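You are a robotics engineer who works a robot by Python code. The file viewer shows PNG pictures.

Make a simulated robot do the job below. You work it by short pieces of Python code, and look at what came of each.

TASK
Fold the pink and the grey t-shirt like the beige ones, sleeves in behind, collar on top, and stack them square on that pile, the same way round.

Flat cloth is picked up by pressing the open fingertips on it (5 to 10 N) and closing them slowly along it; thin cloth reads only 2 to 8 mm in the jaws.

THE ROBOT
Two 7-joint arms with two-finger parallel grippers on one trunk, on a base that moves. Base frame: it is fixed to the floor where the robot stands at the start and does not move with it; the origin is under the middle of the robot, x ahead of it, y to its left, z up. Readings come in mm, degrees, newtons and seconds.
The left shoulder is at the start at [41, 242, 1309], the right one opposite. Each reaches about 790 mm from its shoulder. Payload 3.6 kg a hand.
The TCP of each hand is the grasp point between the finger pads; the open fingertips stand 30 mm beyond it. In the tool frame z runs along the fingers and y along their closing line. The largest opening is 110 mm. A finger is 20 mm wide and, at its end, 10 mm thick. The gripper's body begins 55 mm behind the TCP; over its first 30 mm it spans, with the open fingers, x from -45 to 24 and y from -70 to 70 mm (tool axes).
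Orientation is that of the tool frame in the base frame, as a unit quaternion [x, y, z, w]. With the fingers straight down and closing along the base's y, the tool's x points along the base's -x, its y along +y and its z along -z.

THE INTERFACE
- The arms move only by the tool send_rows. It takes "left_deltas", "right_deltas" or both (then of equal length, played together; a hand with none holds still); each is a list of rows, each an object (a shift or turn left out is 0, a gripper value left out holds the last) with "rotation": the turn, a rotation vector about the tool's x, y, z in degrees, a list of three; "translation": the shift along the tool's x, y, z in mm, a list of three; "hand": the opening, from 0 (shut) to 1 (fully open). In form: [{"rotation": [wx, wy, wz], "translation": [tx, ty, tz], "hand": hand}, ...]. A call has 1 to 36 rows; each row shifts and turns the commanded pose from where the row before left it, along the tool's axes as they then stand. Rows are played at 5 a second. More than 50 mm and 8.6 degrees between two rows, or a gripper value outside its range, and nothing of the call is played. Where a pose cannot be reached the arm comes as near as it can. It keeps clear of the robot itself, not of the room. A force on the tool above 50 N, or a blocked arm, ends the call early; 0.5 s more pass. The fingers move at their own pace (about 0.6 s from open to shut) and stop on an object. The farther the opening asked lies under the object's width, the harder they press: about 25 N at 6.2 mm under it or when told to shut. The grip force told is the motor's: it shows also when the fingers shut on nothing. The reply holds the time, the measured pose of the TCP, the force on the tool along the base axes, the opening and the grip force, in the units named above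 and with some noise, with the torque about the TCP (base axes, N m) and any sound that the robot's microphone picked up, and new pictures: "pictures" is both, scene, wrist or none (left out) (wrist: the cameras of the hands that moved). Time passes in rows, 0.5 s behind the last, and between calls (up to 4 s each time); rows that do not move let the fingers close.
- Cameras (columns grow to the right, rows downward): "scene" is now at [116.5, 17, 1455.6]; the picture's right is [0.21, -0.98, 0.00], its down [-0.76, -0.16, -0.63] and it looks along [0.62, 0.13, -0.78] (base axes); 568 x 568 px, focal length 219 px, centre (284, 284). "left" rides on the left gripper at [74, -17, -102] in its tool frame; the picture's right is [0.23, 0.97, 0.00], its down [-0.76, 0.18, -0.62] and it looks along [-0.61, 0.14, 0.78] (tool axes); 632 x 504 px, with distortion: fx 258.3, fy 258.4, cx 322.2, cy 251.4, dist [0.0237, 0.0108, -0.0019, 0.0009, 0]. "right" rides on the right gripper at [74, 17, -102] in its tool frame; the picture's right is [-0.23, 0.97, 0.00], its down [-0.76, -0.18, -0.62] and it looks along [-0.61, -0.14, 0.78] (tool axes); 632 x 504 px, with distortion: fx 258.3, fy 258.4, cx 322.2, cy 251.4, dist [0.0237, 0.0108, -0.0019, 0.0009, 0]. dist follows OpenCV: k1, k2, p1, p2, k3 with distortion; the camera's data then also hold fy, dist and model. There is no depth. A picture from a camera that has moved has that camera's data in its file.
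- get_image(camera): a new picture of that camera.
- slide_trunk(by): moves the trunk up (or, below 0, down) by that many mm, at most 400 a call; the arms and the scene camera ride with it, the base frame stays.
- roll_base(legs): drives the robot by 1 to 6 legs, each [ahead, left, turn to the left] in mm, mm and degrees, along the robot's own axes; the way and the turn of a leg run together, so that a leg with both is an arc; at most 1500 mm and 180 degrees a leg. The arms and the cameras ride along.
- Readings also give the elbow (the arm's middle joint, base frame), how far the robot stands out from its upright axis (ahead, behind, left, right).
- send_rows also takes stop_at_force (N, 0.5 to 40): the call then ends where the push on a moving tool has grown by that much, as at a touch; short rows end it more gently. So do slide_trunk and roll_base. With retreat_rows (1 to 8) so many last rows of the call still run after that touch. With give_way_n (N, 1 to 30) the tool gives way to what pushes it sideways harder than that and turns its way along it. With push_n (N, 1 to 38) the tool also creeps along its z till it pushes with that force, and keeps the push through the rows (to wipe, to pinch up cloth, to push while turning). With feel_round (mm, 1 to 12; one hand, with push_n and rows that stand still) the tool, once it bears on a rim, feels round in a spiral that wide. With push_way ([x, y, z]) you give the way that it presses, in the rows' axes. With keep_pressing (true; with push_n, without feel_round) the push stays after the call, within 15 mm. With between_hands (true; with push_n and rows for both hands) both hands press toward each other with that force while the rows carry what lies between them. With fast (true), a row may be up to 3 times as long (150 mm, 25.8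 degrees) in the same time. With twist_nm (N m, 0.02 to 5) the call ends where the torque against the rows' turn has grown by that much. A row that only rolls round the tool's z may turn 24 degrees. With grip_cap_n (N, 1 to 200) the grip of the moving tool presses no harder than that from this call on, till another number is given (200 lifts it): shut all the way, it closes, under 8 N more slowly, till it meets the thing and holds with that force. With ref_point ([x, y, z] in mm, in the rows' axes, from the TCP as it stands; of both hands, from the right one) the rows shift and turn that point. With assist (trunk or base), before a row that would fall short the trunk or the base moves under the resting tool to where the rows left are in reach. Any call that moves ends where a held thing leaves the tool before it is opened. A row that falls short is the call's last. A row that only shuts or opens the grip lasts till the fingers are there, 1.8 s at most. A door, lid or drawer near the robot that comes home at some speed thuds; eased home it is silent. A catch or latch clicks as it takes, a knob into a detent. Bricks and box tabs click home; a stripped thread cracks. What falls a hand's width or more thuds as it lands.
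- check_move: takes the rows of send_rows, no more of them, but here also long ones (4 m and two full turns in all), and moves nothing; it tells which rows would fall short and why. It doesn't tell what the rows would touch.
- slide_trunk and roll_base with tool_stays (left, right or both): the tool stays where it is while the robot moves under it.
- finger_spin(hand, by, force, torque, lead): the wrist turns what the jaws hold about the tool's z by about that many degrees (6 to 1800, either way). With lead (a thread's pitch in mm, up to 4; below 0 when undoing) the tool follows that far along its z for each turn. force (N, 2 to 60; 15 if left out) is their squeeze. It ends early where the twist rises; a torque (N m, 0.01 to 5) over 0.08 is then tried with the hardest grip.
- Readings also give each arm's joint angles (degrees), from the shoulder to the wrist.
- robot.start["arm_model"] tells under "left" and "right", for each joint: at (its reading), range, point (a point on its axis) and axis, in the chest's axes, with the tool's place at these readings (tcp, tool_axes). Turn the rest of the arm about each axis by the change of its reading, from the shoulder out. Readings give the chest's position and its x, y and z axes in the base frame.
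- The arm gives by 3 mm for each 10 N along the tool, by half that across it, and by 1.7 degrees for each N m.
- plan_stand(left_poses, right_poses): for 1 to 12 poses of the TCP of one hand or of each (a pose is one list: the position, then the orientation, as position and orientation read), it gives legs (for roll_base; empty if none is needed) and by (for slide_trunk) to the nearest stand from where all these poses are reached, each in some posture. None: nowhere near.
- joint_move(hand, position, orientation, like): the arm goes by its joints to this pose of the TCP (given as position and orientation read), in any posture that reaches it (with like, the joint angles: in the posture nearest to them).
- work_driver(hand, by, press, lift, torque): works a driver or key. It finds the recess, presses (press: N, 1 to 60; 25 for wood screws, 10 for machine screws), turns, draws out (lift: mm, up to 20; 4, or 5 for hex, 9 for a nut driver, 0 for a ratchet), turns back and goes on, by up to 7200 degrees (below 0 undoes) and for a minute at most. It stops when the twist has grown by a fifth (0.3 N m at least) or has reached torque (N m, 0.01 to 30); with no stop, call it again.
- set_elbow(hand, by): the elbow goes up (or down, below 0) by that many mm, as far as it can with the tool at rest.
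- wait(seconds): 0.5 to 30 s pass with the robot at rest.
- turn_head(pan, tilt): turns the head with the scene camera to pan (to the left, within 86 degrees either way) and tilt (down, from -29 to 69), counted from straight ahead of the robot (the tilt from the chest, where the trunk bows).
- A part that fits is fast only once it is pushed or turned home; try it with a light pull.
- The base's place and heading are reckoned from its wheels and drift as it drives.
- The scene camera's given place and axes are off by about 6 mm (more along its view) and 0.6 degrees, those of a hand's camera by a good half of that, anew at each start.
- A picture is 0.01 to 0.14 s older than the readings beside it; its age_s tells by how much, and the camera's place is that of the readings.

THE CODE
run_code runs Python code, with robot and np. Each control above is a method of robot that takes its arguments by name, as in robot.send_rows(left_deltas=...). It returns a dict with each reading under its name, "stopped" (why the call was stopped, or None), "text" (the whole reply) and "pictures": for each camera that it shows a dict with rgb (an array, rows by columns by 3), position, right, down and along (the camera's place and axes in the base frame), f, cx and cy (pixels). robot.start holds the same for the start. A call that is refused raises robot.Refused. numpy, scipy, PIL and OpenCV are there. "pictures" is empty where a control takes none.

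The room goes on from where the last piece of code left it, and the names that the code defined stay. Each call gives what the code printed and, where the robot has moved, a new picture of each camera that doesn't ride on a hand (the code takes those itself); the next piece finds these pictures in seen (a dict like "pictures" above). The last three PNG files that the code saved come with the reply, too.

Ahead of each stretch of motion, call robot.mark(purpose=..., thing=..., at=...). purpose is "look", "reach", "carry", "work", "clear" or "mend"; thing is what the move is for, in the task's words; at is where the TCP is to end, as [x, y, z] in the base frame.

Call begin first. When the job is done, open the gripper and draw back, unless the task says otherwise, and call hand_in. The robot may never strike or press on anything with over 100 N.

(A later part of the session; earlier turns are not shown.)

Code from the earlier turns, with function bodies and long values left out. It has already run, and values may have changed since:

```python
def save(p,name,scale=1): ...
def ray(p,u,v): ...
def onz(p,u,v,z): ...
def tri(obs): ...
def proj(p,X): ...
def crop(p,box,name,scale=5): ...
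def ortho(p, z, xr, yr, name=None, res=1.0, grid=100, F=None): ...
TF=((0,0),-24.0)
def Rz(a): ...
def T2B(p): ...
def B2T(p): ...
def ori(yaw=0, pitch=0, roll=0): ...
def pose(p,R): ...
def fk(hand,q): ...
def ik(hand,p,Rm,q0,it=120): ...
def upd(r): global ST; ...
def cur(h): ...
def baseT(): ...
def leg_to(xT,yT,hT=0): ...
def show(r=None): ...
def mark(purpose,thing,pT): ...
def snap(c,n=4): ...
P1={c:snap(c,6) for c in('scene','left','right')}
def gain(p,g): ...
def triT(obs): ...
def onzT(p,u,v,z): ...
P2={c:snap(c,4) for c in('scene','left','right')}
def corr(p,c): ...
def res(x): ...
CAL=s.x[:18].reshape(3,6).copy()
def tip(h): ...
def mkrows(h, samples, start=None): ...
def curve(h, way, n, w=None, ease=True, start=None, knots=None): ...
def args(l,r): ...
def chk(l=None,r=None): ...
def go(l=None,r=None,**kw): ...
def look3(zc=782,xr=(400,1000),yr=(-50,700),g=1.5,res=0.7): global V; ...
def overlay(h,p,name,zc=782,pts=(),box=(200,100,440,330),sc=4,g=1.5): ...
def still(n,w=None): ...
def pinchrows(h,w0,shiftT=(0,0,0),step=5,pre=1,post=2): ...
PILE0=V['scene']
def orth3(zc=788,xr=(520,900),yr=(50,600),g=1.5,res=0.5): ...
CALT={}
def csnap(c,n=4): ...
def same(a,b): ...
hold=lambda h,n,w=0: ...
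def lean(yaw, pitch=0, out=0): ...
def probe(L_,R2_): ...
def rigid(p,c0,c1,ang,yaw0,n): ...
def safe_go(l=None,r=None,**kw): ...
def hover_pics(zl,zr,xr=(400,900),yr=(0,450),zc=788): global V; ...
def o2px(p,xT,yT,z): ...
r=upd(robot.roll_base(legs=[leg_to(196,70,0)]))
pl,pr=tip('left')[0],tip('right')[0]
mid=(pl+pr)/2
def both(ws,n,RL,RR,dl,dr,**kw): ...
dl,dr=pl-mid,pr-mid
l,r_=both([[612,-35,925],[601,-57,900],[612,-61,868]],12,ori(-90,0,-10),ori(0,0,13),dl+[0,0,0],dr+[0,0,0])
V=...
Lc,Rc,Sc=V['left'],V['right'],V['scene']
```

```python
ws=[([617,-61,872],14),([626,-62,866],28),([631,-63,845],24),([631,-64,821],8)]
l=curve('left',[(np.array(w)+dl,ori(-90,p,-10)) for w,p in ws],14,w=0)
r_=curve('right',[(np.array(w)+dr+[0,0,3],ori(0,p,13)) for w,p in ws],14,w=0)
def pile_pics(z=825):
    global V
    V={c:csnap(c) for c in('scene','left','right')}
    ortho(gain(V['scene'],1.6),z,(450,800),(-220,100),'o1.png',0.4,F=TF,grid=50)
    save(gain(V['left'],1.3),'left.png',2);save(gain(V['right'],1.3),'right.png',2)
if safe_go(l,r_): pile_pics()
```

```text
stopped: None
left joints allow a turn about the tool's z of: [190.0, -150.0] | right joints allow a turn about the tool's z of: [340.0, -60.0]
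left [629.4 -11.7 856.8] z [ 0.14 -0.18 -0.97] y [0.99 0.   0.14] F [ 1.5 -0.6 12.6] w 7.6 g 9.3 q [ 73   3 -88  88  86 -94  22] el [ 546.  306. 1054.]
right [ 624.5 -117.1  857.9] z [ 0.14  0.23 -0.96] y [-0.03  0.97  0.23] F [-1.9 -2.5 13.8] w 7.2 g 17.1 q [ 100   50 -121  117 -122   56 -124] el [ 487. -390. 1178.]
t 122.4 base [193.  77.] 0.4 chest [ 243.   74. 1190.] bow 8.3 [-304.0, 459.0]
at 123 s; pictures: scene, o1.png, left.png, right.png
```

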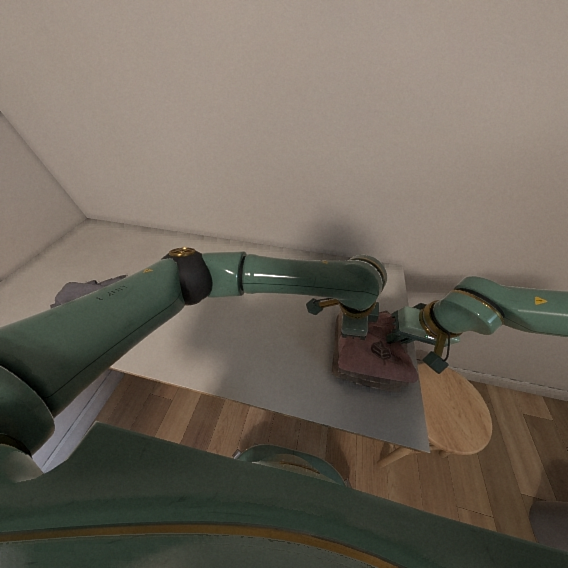

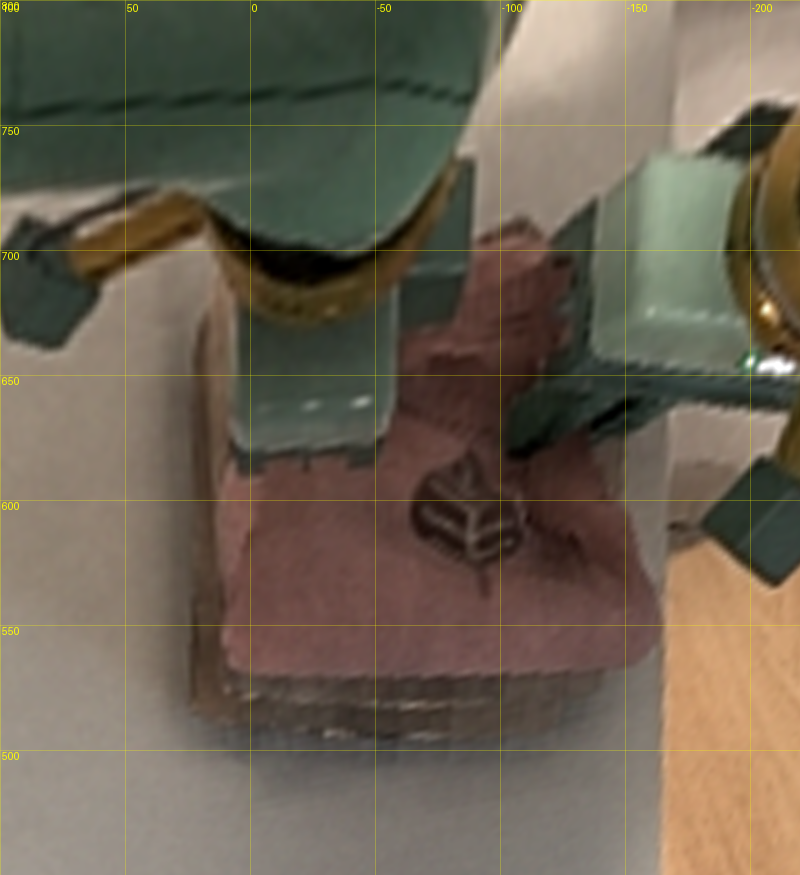

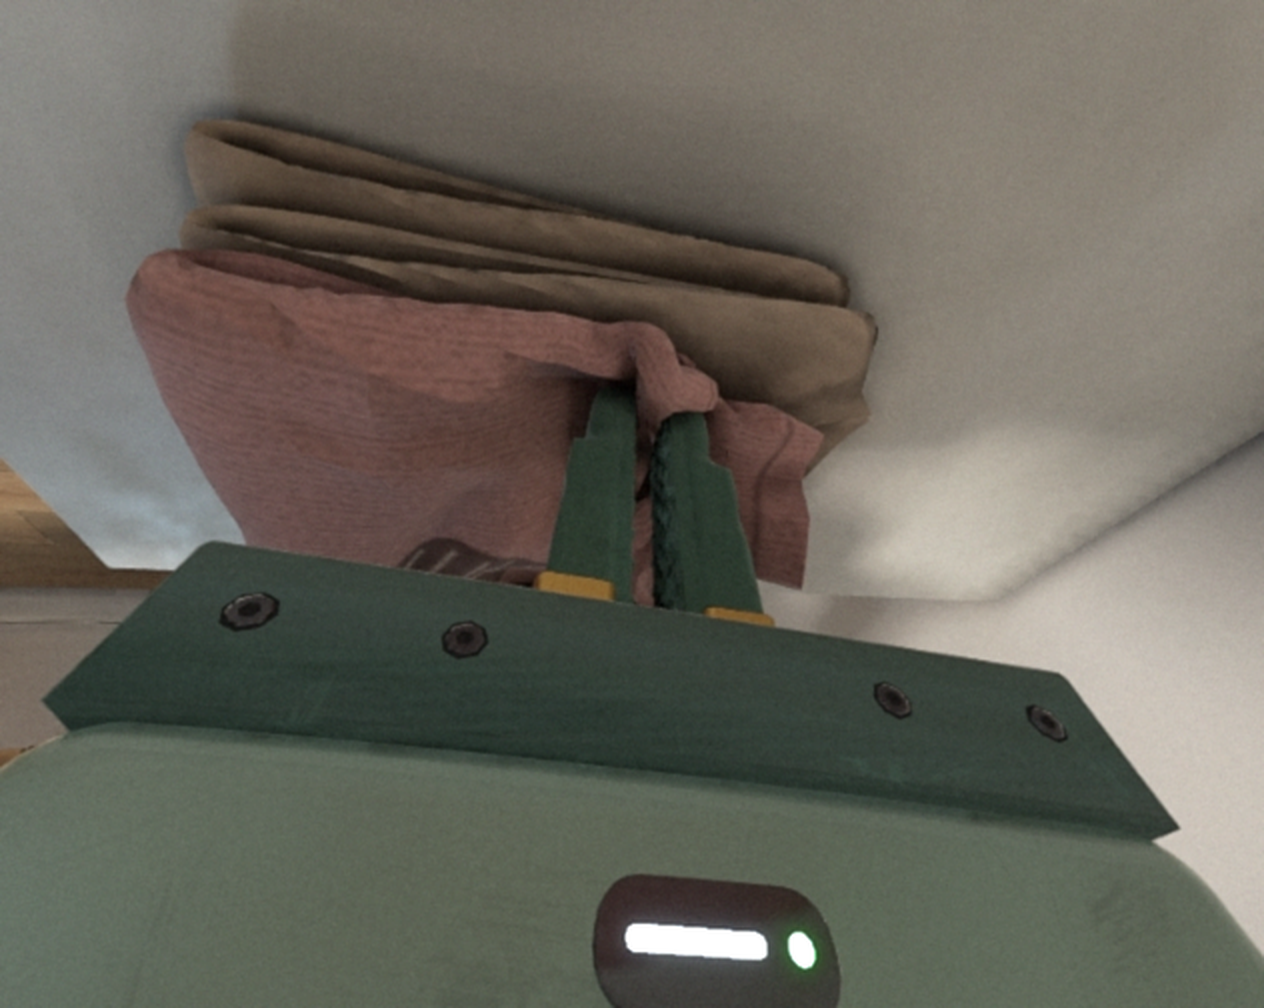

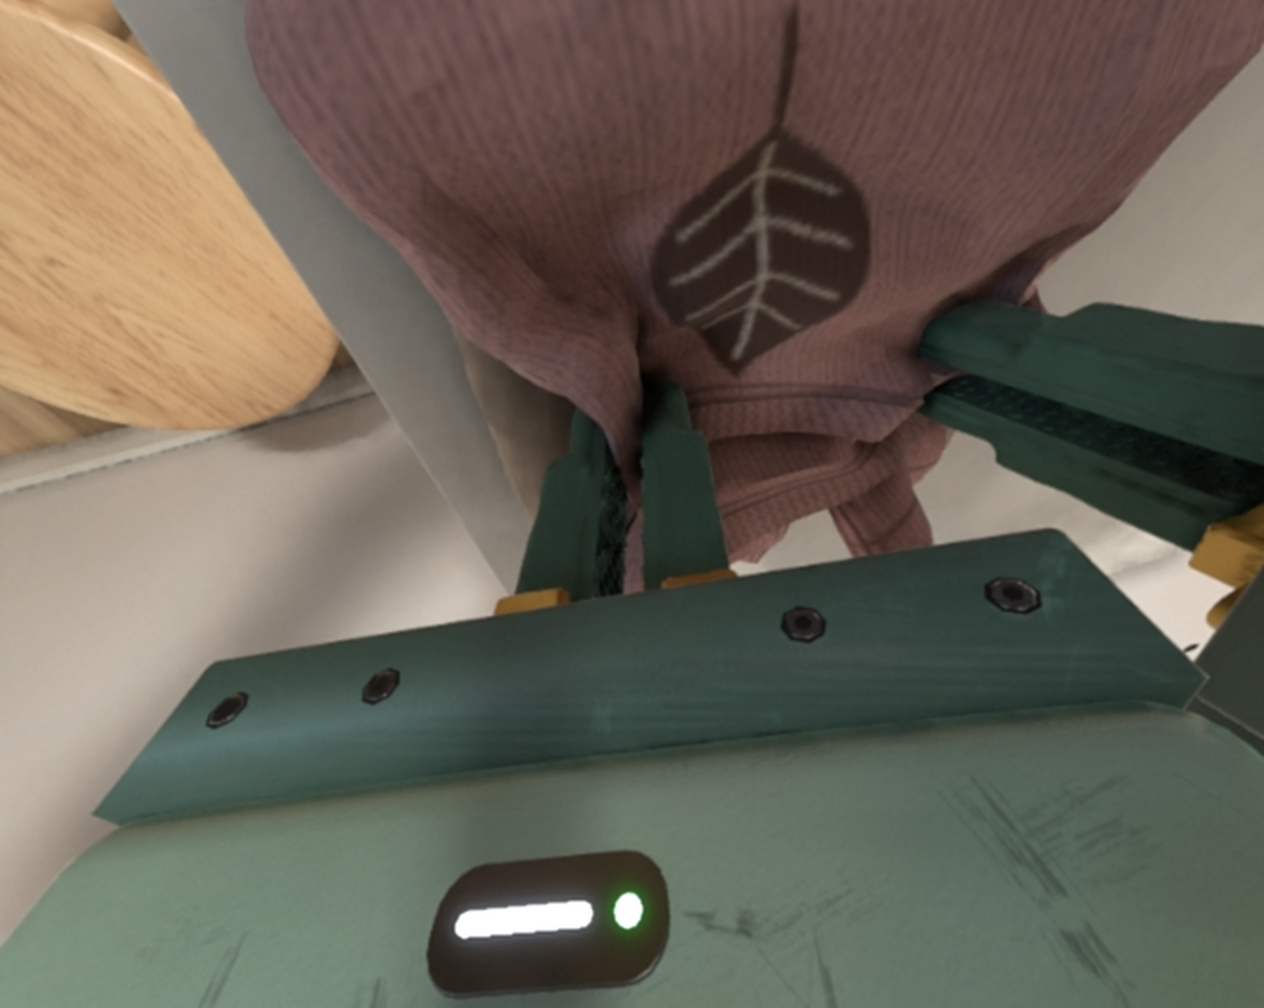

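```python
mark('clear','pink t-shirt',[650,0,920])
pl,pr=tip('left')[0],tip('right')[0];print(pl,pr)
n=8
l=[(pl+[0,0,3],ori(-90,5,-10),0)]+[(pl+np.array([19*(i+1)/n,0,3]),ori(-90,5-5*(i+1)/n,-10),8+38*(i+1)/n) for i in range(n)]
r_=[(pr+[0,0,3],ori(0,5,11),0)]+[(pr+np.array([0,-16*(i+1)/n,3.5]),ori(0,5-5*(i+1)/n,11-6*(i+1)/n),8+38*(i+1)/n) for i in range(n)]
l+=[l[-1]]*2;r_+=[r_[-1]]*2
l+=curve('left',[(l[-1][0]+[0,3,30],ori(-90,0,-10)),(l[-1][0]+[-5,30,75],ori(-90,0,-12))],6,start=l[-1][:2])
r_+=curve('right',[(r_[-1][0]+[0,-2,30],ori(0,0,6)),(r_[-1][0]+[-5,-25,75],ori(0,0,10))],6,start=r_[-1][:2])
if safe_go(l,r_): pile_pics(835)
```

```text
[633.6462141  -17.16680924 827.60841405] [ 628.65807171 -110.22008614  828.99528624]
stopped: None
left joints allow a turn about the tool's z of: [200.0, -200.0] | right joints allow a turn about the tool's z of: [320.0, -30.0]
left [648.1  18.4 929.9] z [-0.01 -0.2  -0.98] y [ 1.    0.   -0.01] F [0.1 0.  0. ] w 45.4 g 0.1 q [  81    8  -81   88  107 -102   20] el [ 562.  331. 1098.]
right [ 623.9 -156.1  931.2] z [-0.    0.16 -0.99] y [-0.    0.99  0.16] F [-0.  -0.2  0. ] w 45.7 g 0.1 q [ 112   55 -121  117 -106   72 -142] el [ 466. -407. 1222.]
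t 127.5 base [193.  77.] 0.4 chest [ 244.   74. 1190.] bow 8.4 [-304.0, 459.0]
at 128 s; pictures: scene, o1.png, left.png, right.png
```

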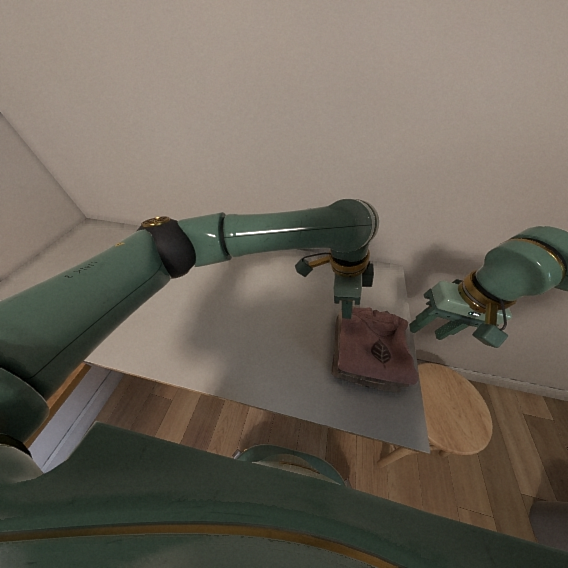

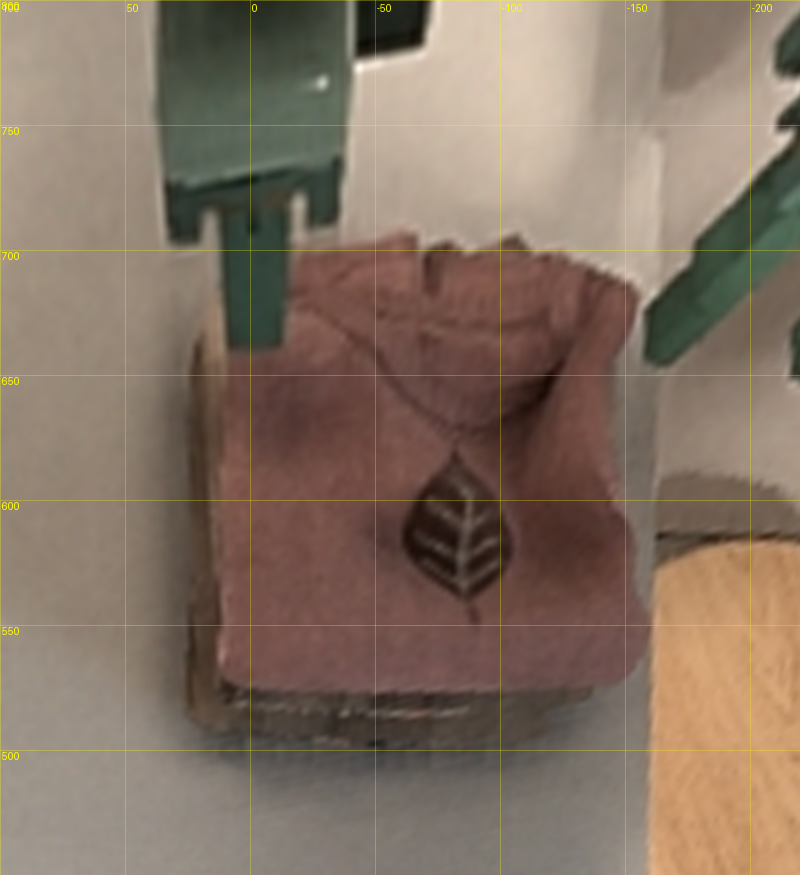

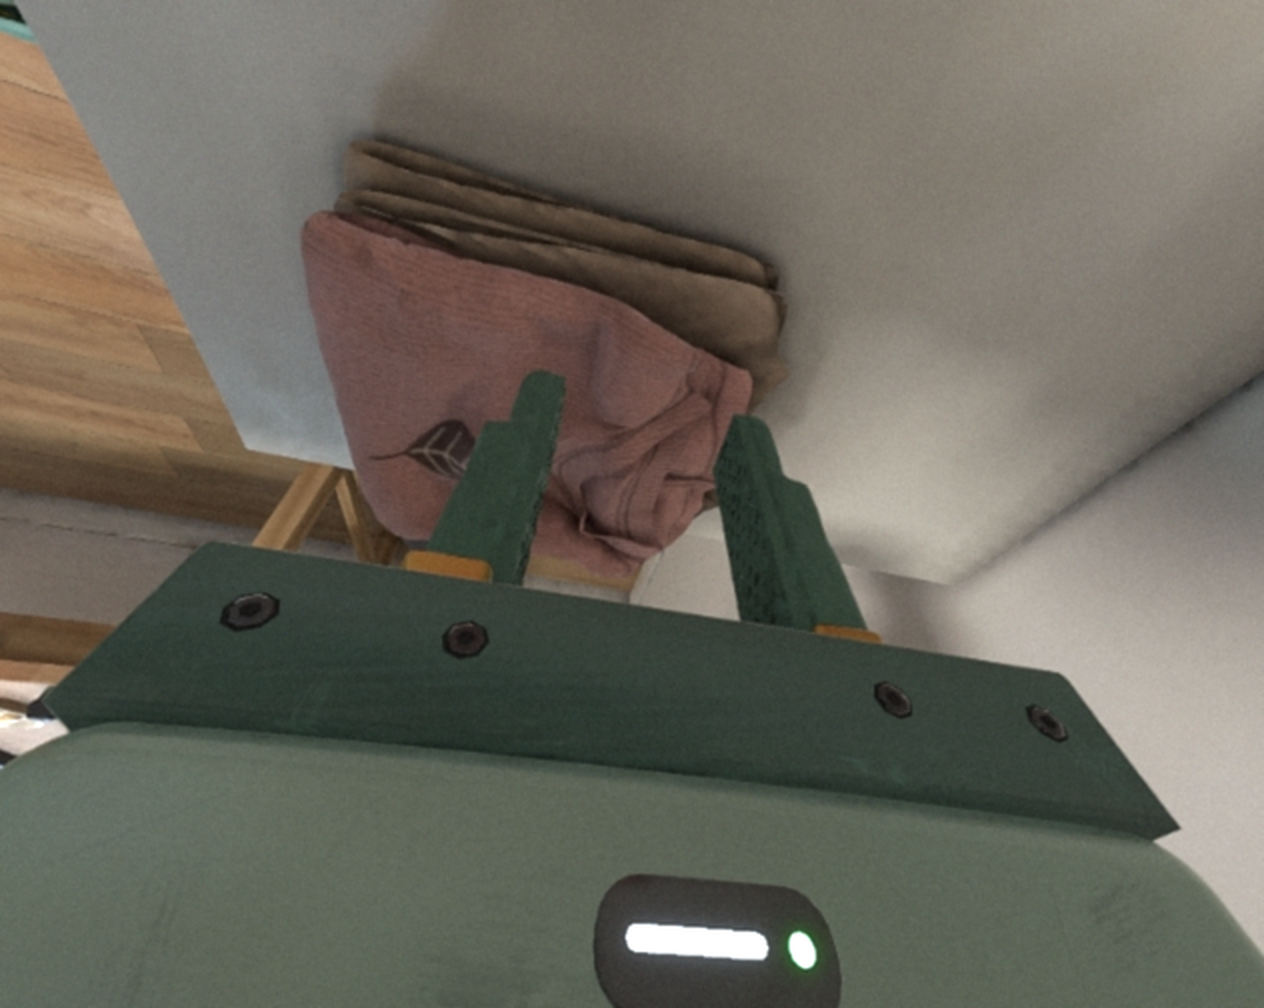

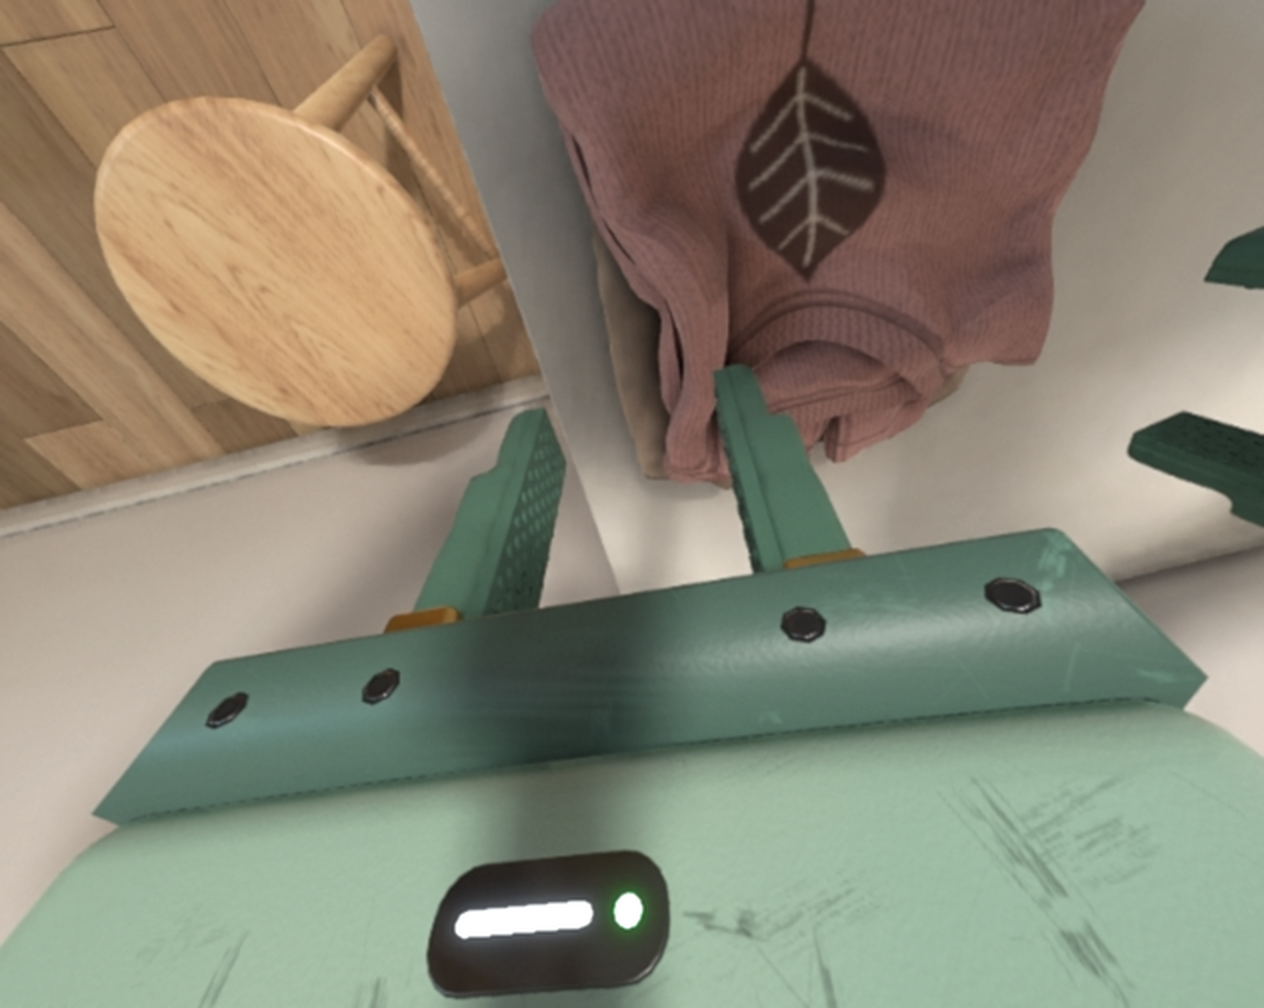

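```python
Lc,Rc,Sc=V['left'],V['right'],V['scene']
def tp(n,*o): print(n,triT(list(o)))
tp('leaf tip',(Rc,808/2,282/2),(Sc,*o2px(Sc,620,-82,835)))
tp('leaf base',(Rc,806/2,62/2),(Sc,*o2px(Sc,561,-87,835)),(Lc,407/2,452/2))
tp('R shoulder',(Rc,672/2,470/2),(Sc,*o2px(Sc,682,-155,835)),(Lc,630/2,576/2))
tp('hem mid',(Rc,838/2,462/2),(Sc,*o2px(Sc,707,-64,835)),(Lc,716/2,487/2))
ortho(gain(Rc,1.3),835,(500,760),(-200,60),'o2.png',0.3,F=TF,grid=50);
ortho(gain(Lc,1.4),835,(500,760),(-200,60),'o3.png',0.3,F=TF,grid=50);
Sx=csnap('scene',12)
ortho(gain(Sx,1.7),835,(500,760),(-200,60),'o1.png',0.3,F=TF,grid=50);
```

```text
leaf tip (array([617. , -78.1, 845.7]), [2.6, 2.6])
leaf base (array([556.9, -79.3, 847.9]), [3.3, 3.4, 2.2])
R shoulder (array([ 672.6, -142.8,  852.9]), [4.1, 4.3, 2.4])
hem mid (array([700.2, -63.4, 844.6]), [3.4, 2.3, 2.9])
at 128 s; pictures: o2.png, o3.png, o1.png
```

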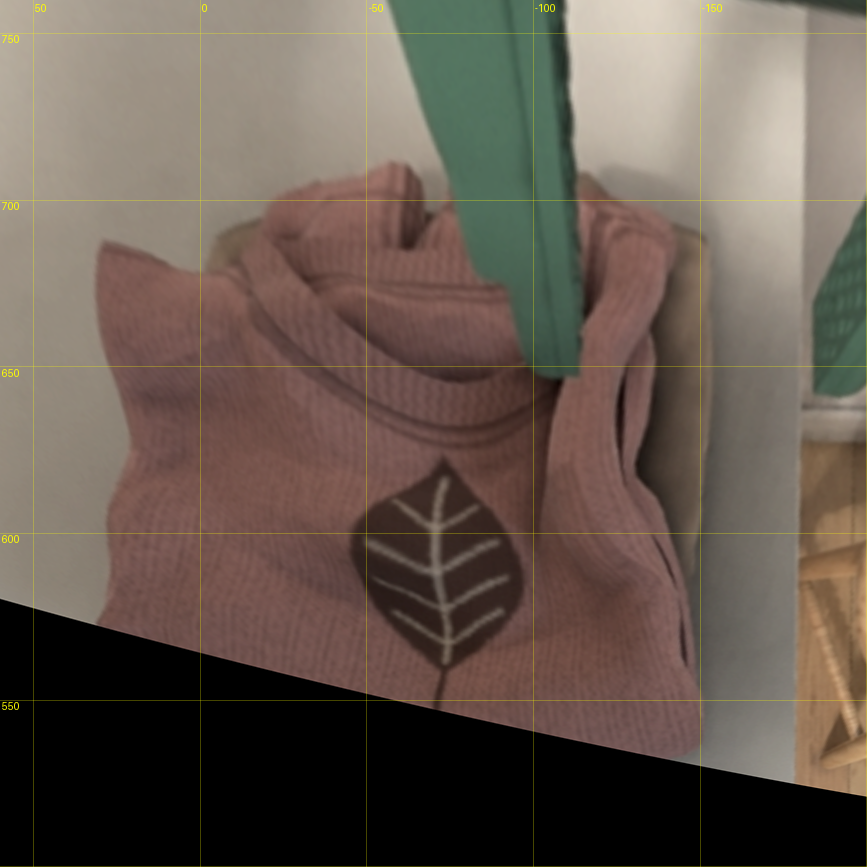

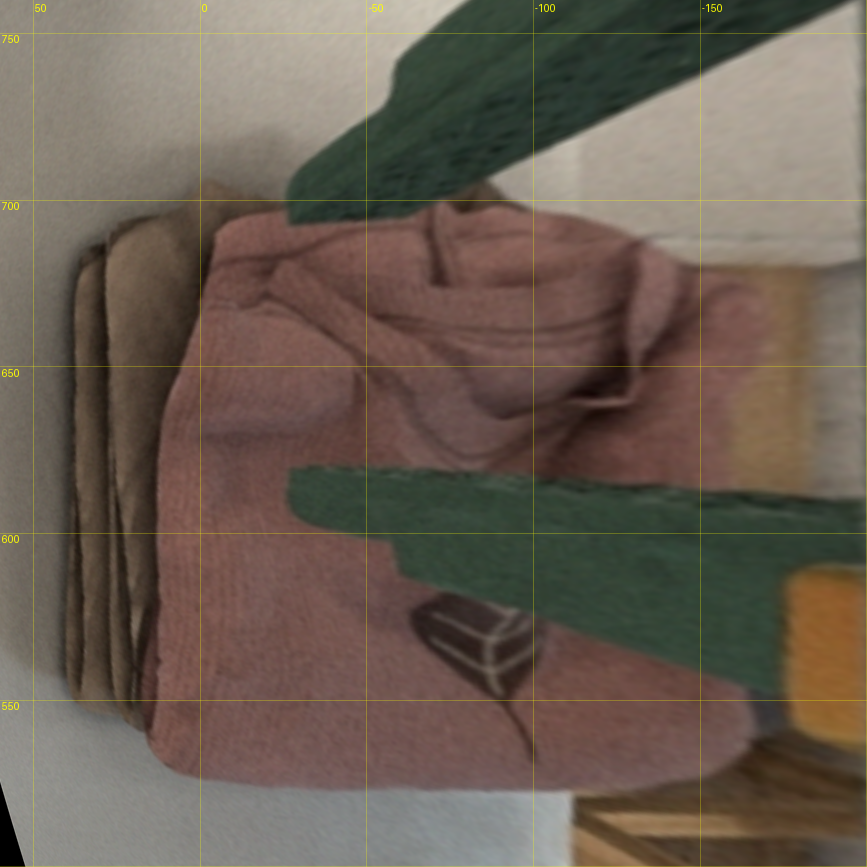

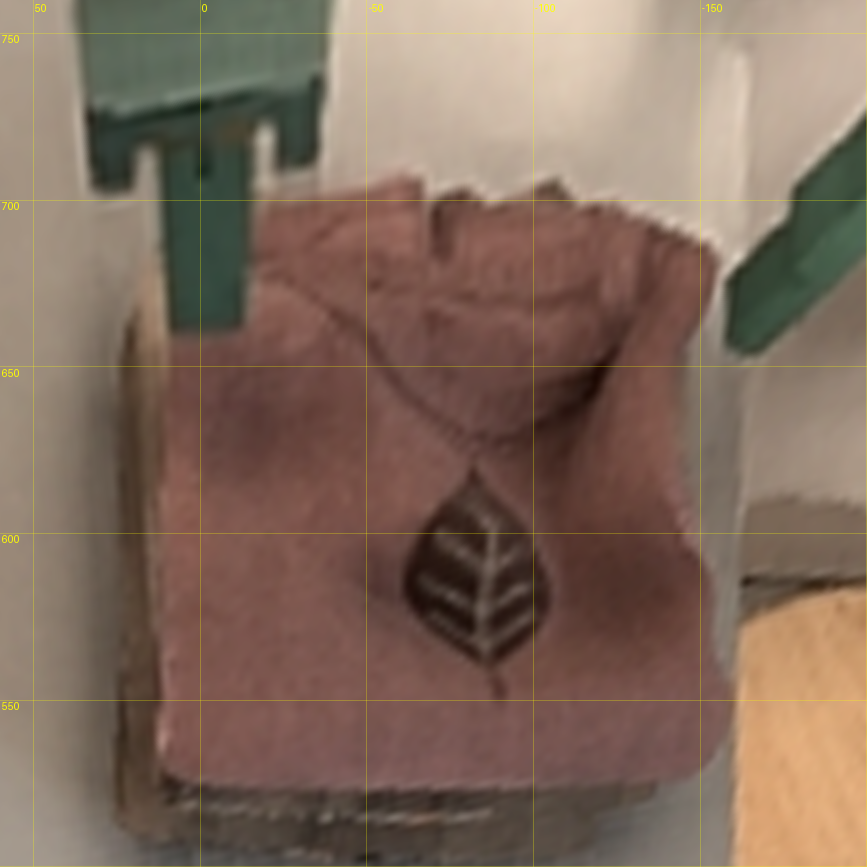

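```python
mark('work','pink t-shirt',[648,-158,865])
l=curve('left',[([612,-2,865],ori(-90,0,-12)),([602,-8,830],ori(-90,0,-12))],8,w=46)
r_=curve('right',[([628,-100,880],ori(0,0,15)),([632,-93,842],ori(0,0,16))],8,w=(46,0))
r2=curve('right',[([636,-108,836],ori(0,0,15)),([644,-135,833],ori(0,0,12)),([650,-158,834],ori(0,0,10)),([652,-175,860],ori(0,0,10))],10,start=r_[-1][:2])
l2=[l[-1]]*10
l3=curve('left',[([602,0,860],ori(-90,0,-12)),([600,50,905],ori(-90,0,-12))],6,start=l[-1][:2])
r3=curve('right',[([640,-178,915],ori(0,0,10))],6,start=r2[-1][:2],w=(0,40))
if safe_go(l+l2+l3,r_+r2+r3):
    V={c:csnap(c,8) for c in('scene','left','right')}
    ortho(gain(V['scene'],1.7),842,(500,760),(-200,60),'o1.png',0.3,F=TF,grid=50);
    save(gain(V['left'],1.3),'left.png',2);save(gain(V['right'],1.3),'right.png',2)
```

```text
stopped: None
left joints allow a turn about the tool's z of: [210.0, -150.0] | right joints allow a turn about the tool's z of: [330.0, -20.0]
left [600.   55.7 933.6] z [-0.   -0.21 -0.98] y [ 1.  0. -0.] F [ 0.5 -0.3 -0.4] w 45.4 g 0.1 q [  80   17  -83  106  106 -101   28] el [ 554.  381. 1096.]
right [ 639.6 -182.9  944.8] z [-0.    0.18 -0.98] y [0.   0.98 0.18] F [-0.4 -0.3 -0.1] w 40.0 g 0.0 q [ 115   57 -122  112 -101   73 -150] el [ 452. -416. 1229.]
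t 132.7 base [193.  77.] 0.4 chest [ 244.   74. 1191.] bow 8.3 [-304.0, 459.0]
at 133 s; pictures: scene, o1.png, left.png, right.png
```

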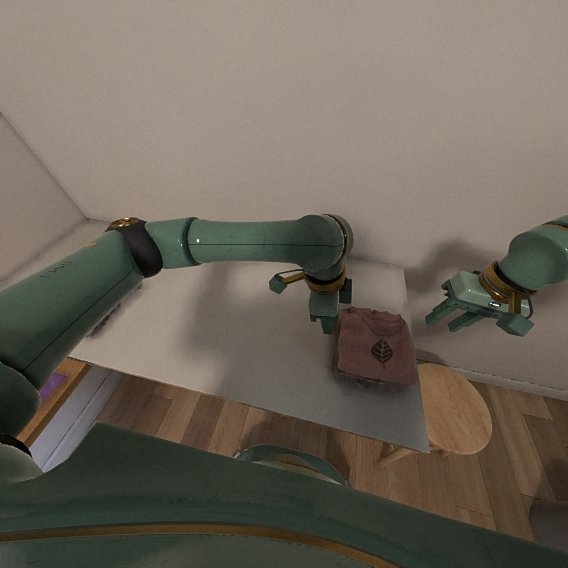

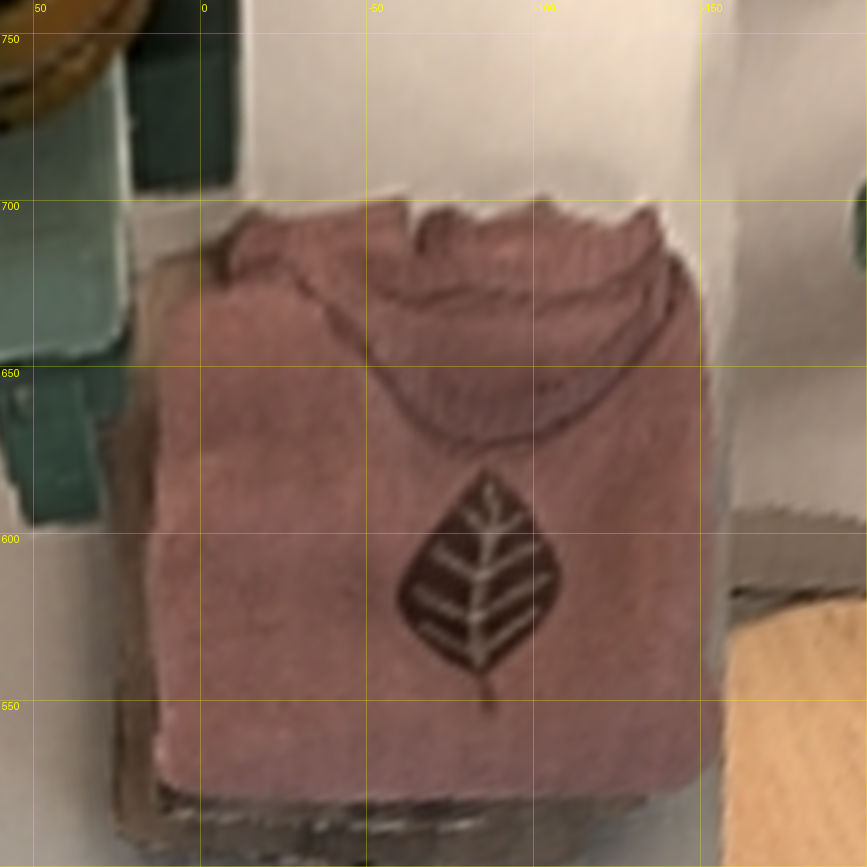

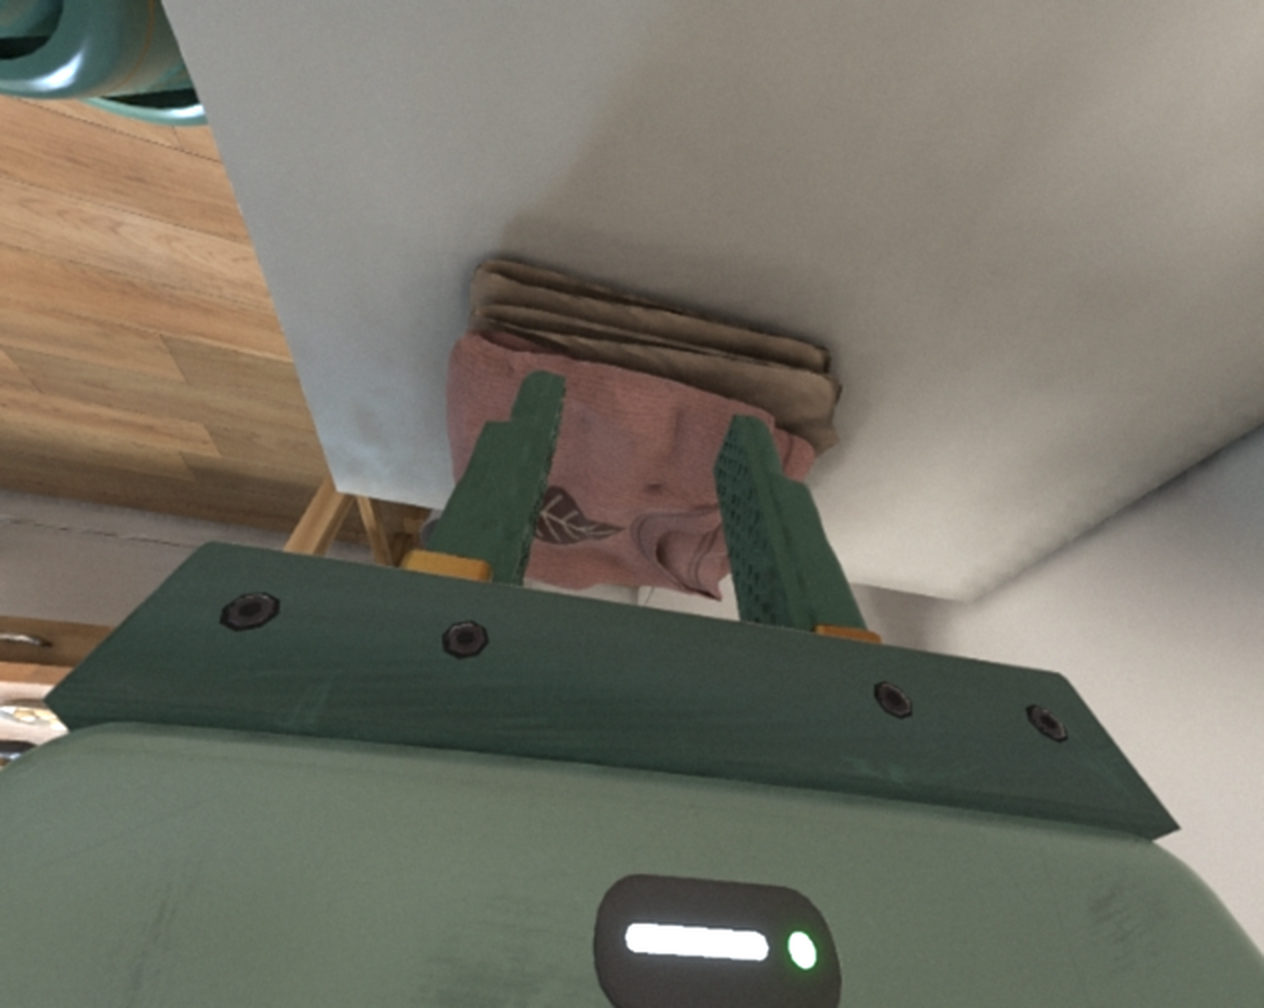

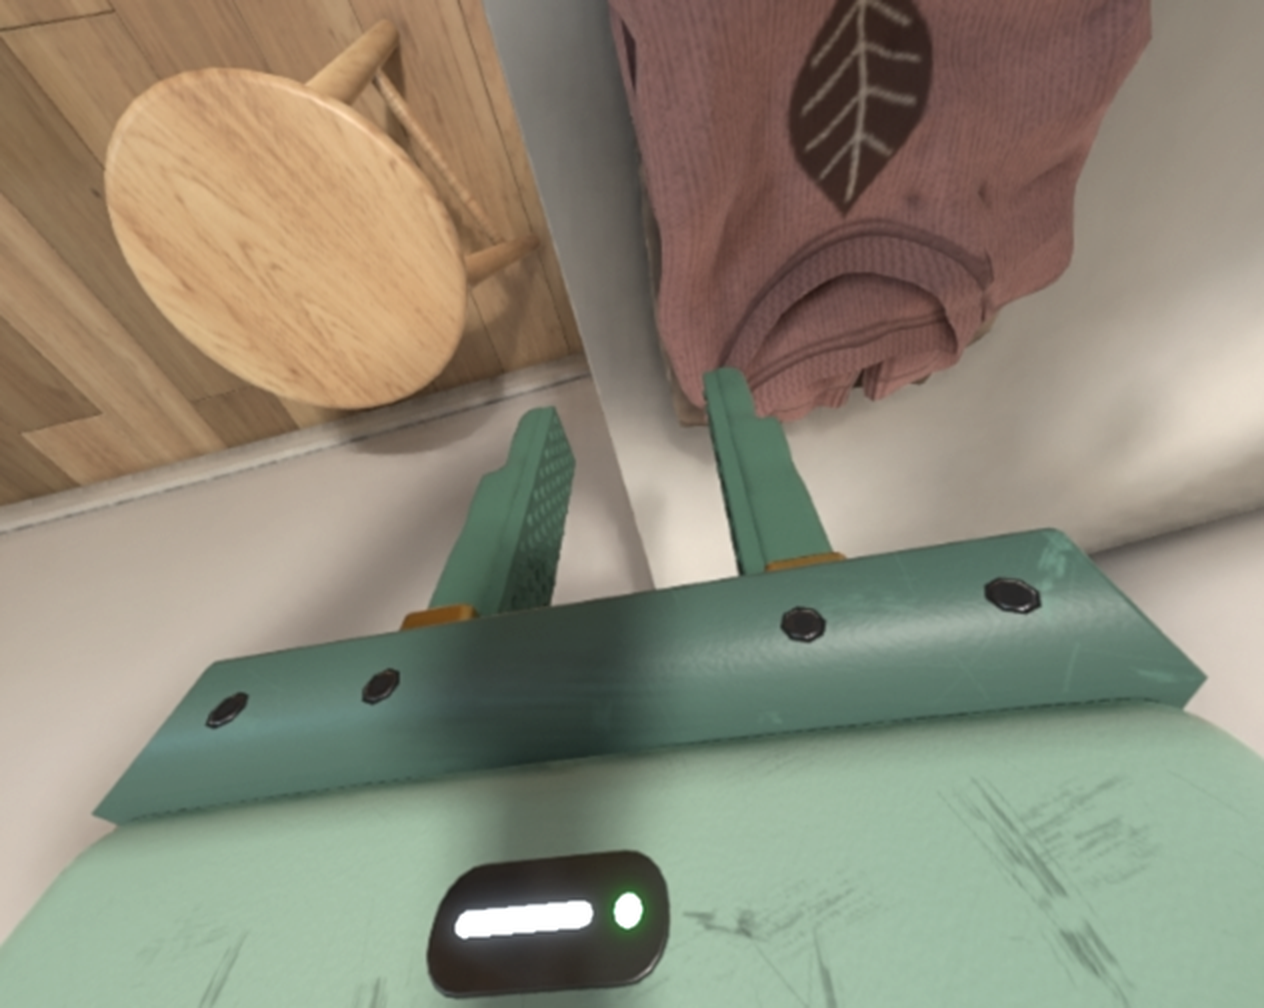

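```python
crop(gain(P1['left'],1.9),(390,60,625,260),'c1.png',5)
crop(gain(P2['left'],2.2),(440,80,632,320),'c2.png',4)
crop(gain(PILE0,2.0),(95,275,205,365),'c3.png',9)
```

```text
at 133 s; pictures: c1.png, c2.png, c3.png
```

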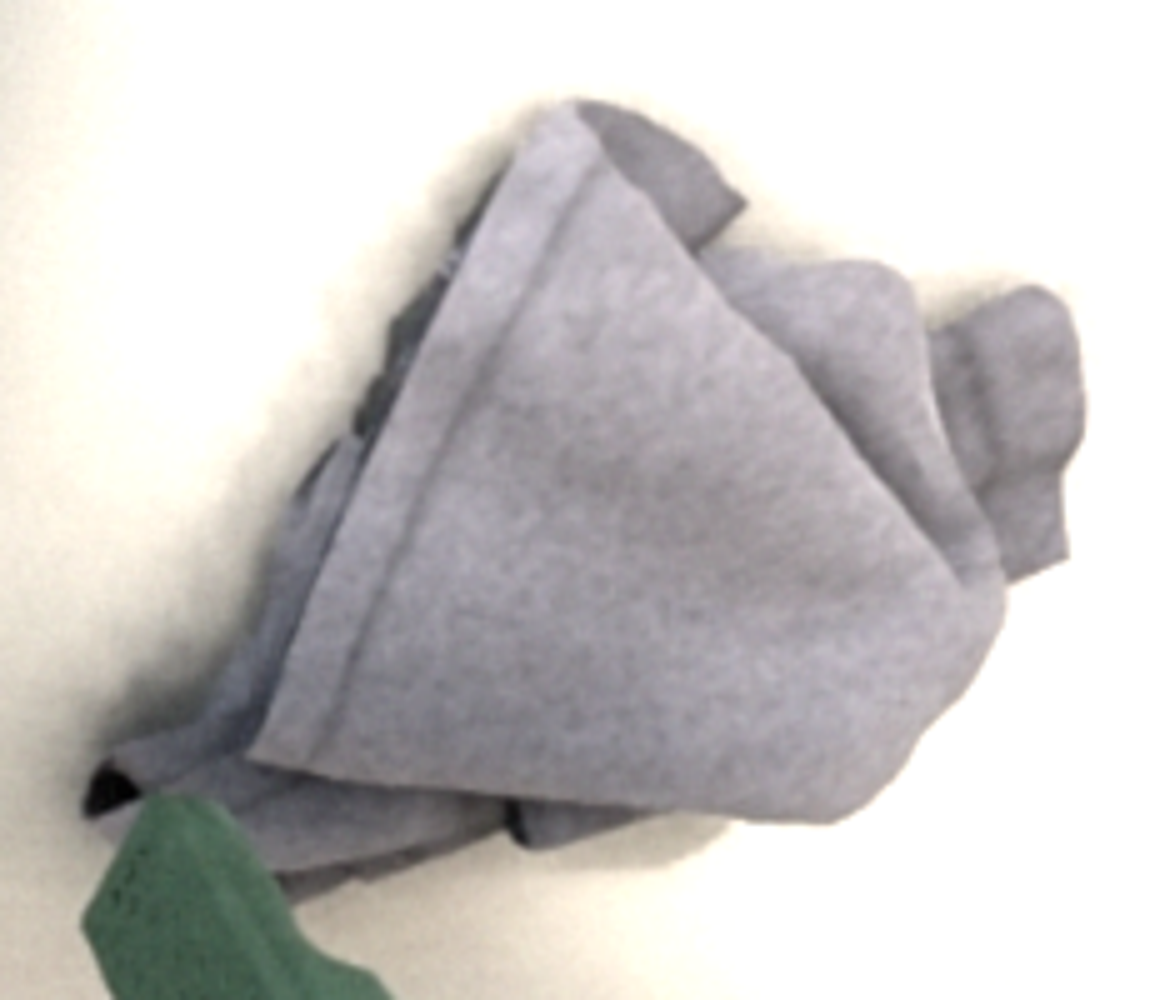

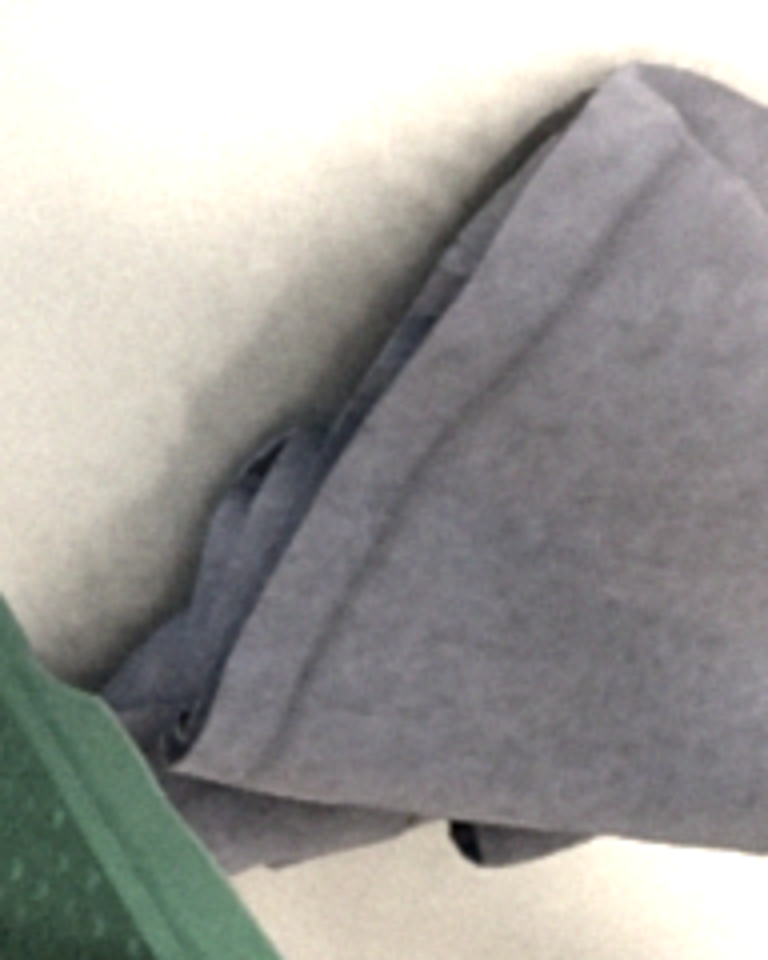

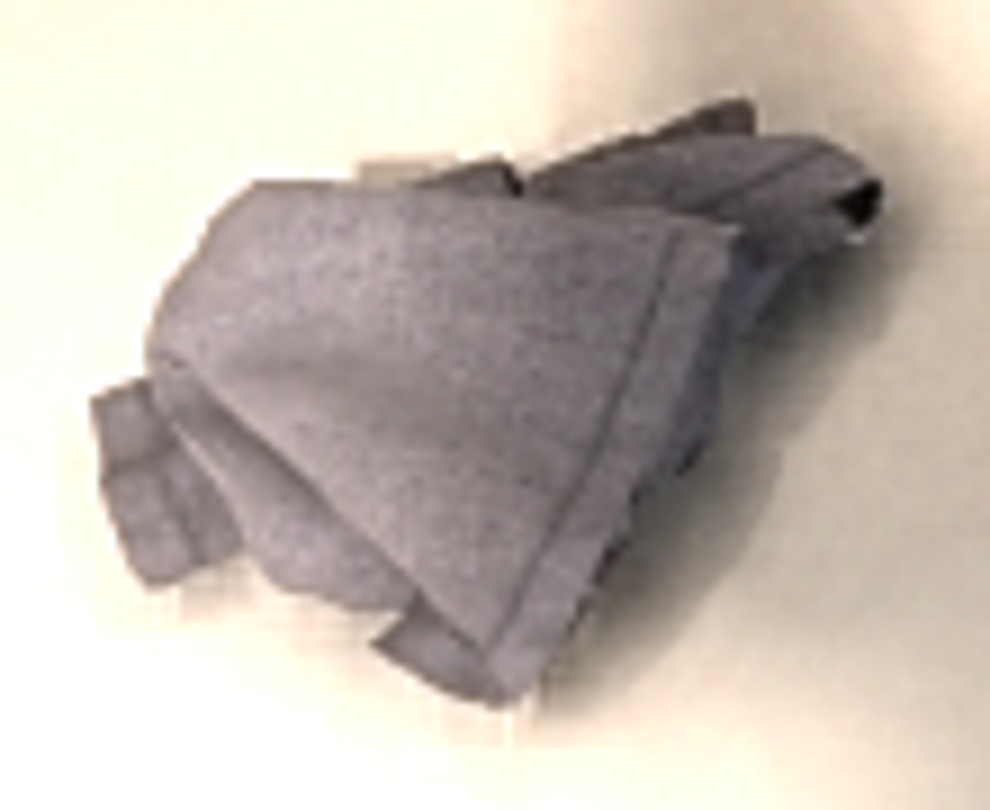

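```python
L1=corr(P1['left'],CALT['left']);L2c=corr(P2['left'],CALT['left'])
print('cornerA',triT([(L1,390+248/5,60+755/5),(L2c,440+168/4,80+768/4),(PILE0,95+740/9,275+230/9)]))
print('fold',triT([(L1,390+572/5,60+100/5),(L2c,440+632/4,80+65/4),(PILE0,95+515/9,275+705/9)]))
print('cornerB',triT([(L1,390+748/5,60+203/5),(PILE0,95+372/9,275+643/9)]))
mark('reach','grey t-shirt',[590,690,950])
r=upd(robot.roll_base(legs=[leg_to(196,320,0)]));show(r)
l=curve('left',[([575,520,930],ori(-60,0,-5)),([560,690,930],ori(-20,0,0))],14,w=(46,60))
r_=curve('right',[([600,60,930],ori(0,0,5))],14)
if safe_go(l,None):
    V={c:csnap(c,8) for c in('scene','left')}
    save(gain(V['left'],1.4),'left.png',2)
    ortho(gain(V['left'],1.5),805,(420,780),(580,930),'o2.png',0.35,F=TF,grid=50);
```

```text
cornerA (array([635.1, 661.6, 814.6]), [1.9, 1.2, 2.9])
fold (array([489.5, 662.5, 789.1]), [0.9, 1.1, 1.0])
cornerB (array([497.3, 708.8, 795. ]), [0.8, 0.8])
stopped: None
left [603.8 291.7 933.4] z [-0.   -0.21 -0.98] y [ 1.   -0.01 -0.  ] F [ 0.1 -0.1 -0.6] w 45.4 g 0.0 q [  80   17  -83  106  106 -101   28] el [ 562.  619. 1096.]
right [640.9  52.2 944.3] z [-0.    0.18 -0.98] y [0.02 0.98 0.18] F [-0.1 -0.6  0.1] w 40.0 g 0.0 q [ 115   57 -122  112 -101   73 -150] el [ 450. -176. 1229.]
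t 134.6 base [196. 313.] -0.2 chest [ 248.  314. 1191.] bow 8.3 [-304.0, 459.0]
stopped: None
left joints allow a turn about the tool's z of: [220.0, -110.0]
left [559.2 691.9 960.1] z [ 0.  0. -1.] y [0.34 0.94 0.  ] F [ 0.1  0.1 -0.4] w 58.3 g 0.0 q [  84   85  -83  127  116 -103   55] el [ 327.  865. 1178.]
right [640.9  53.5 944.5] z [-0.    0.18 -0.98] y [0.02 0.98 0.18] F [-0.2 -0.4 -0.1] w 40.0 g 0.0 q [ 115   57 -122  112 -101   73 -150] el [ 450. -176. 1229.]
t 137.9 base [196. 313.] -0.2 chest [ 248.  316. 1191.] bow 8.3 [-304.0, 459.0]
at 138 s; pictures: scene, left.png, o2.png
```

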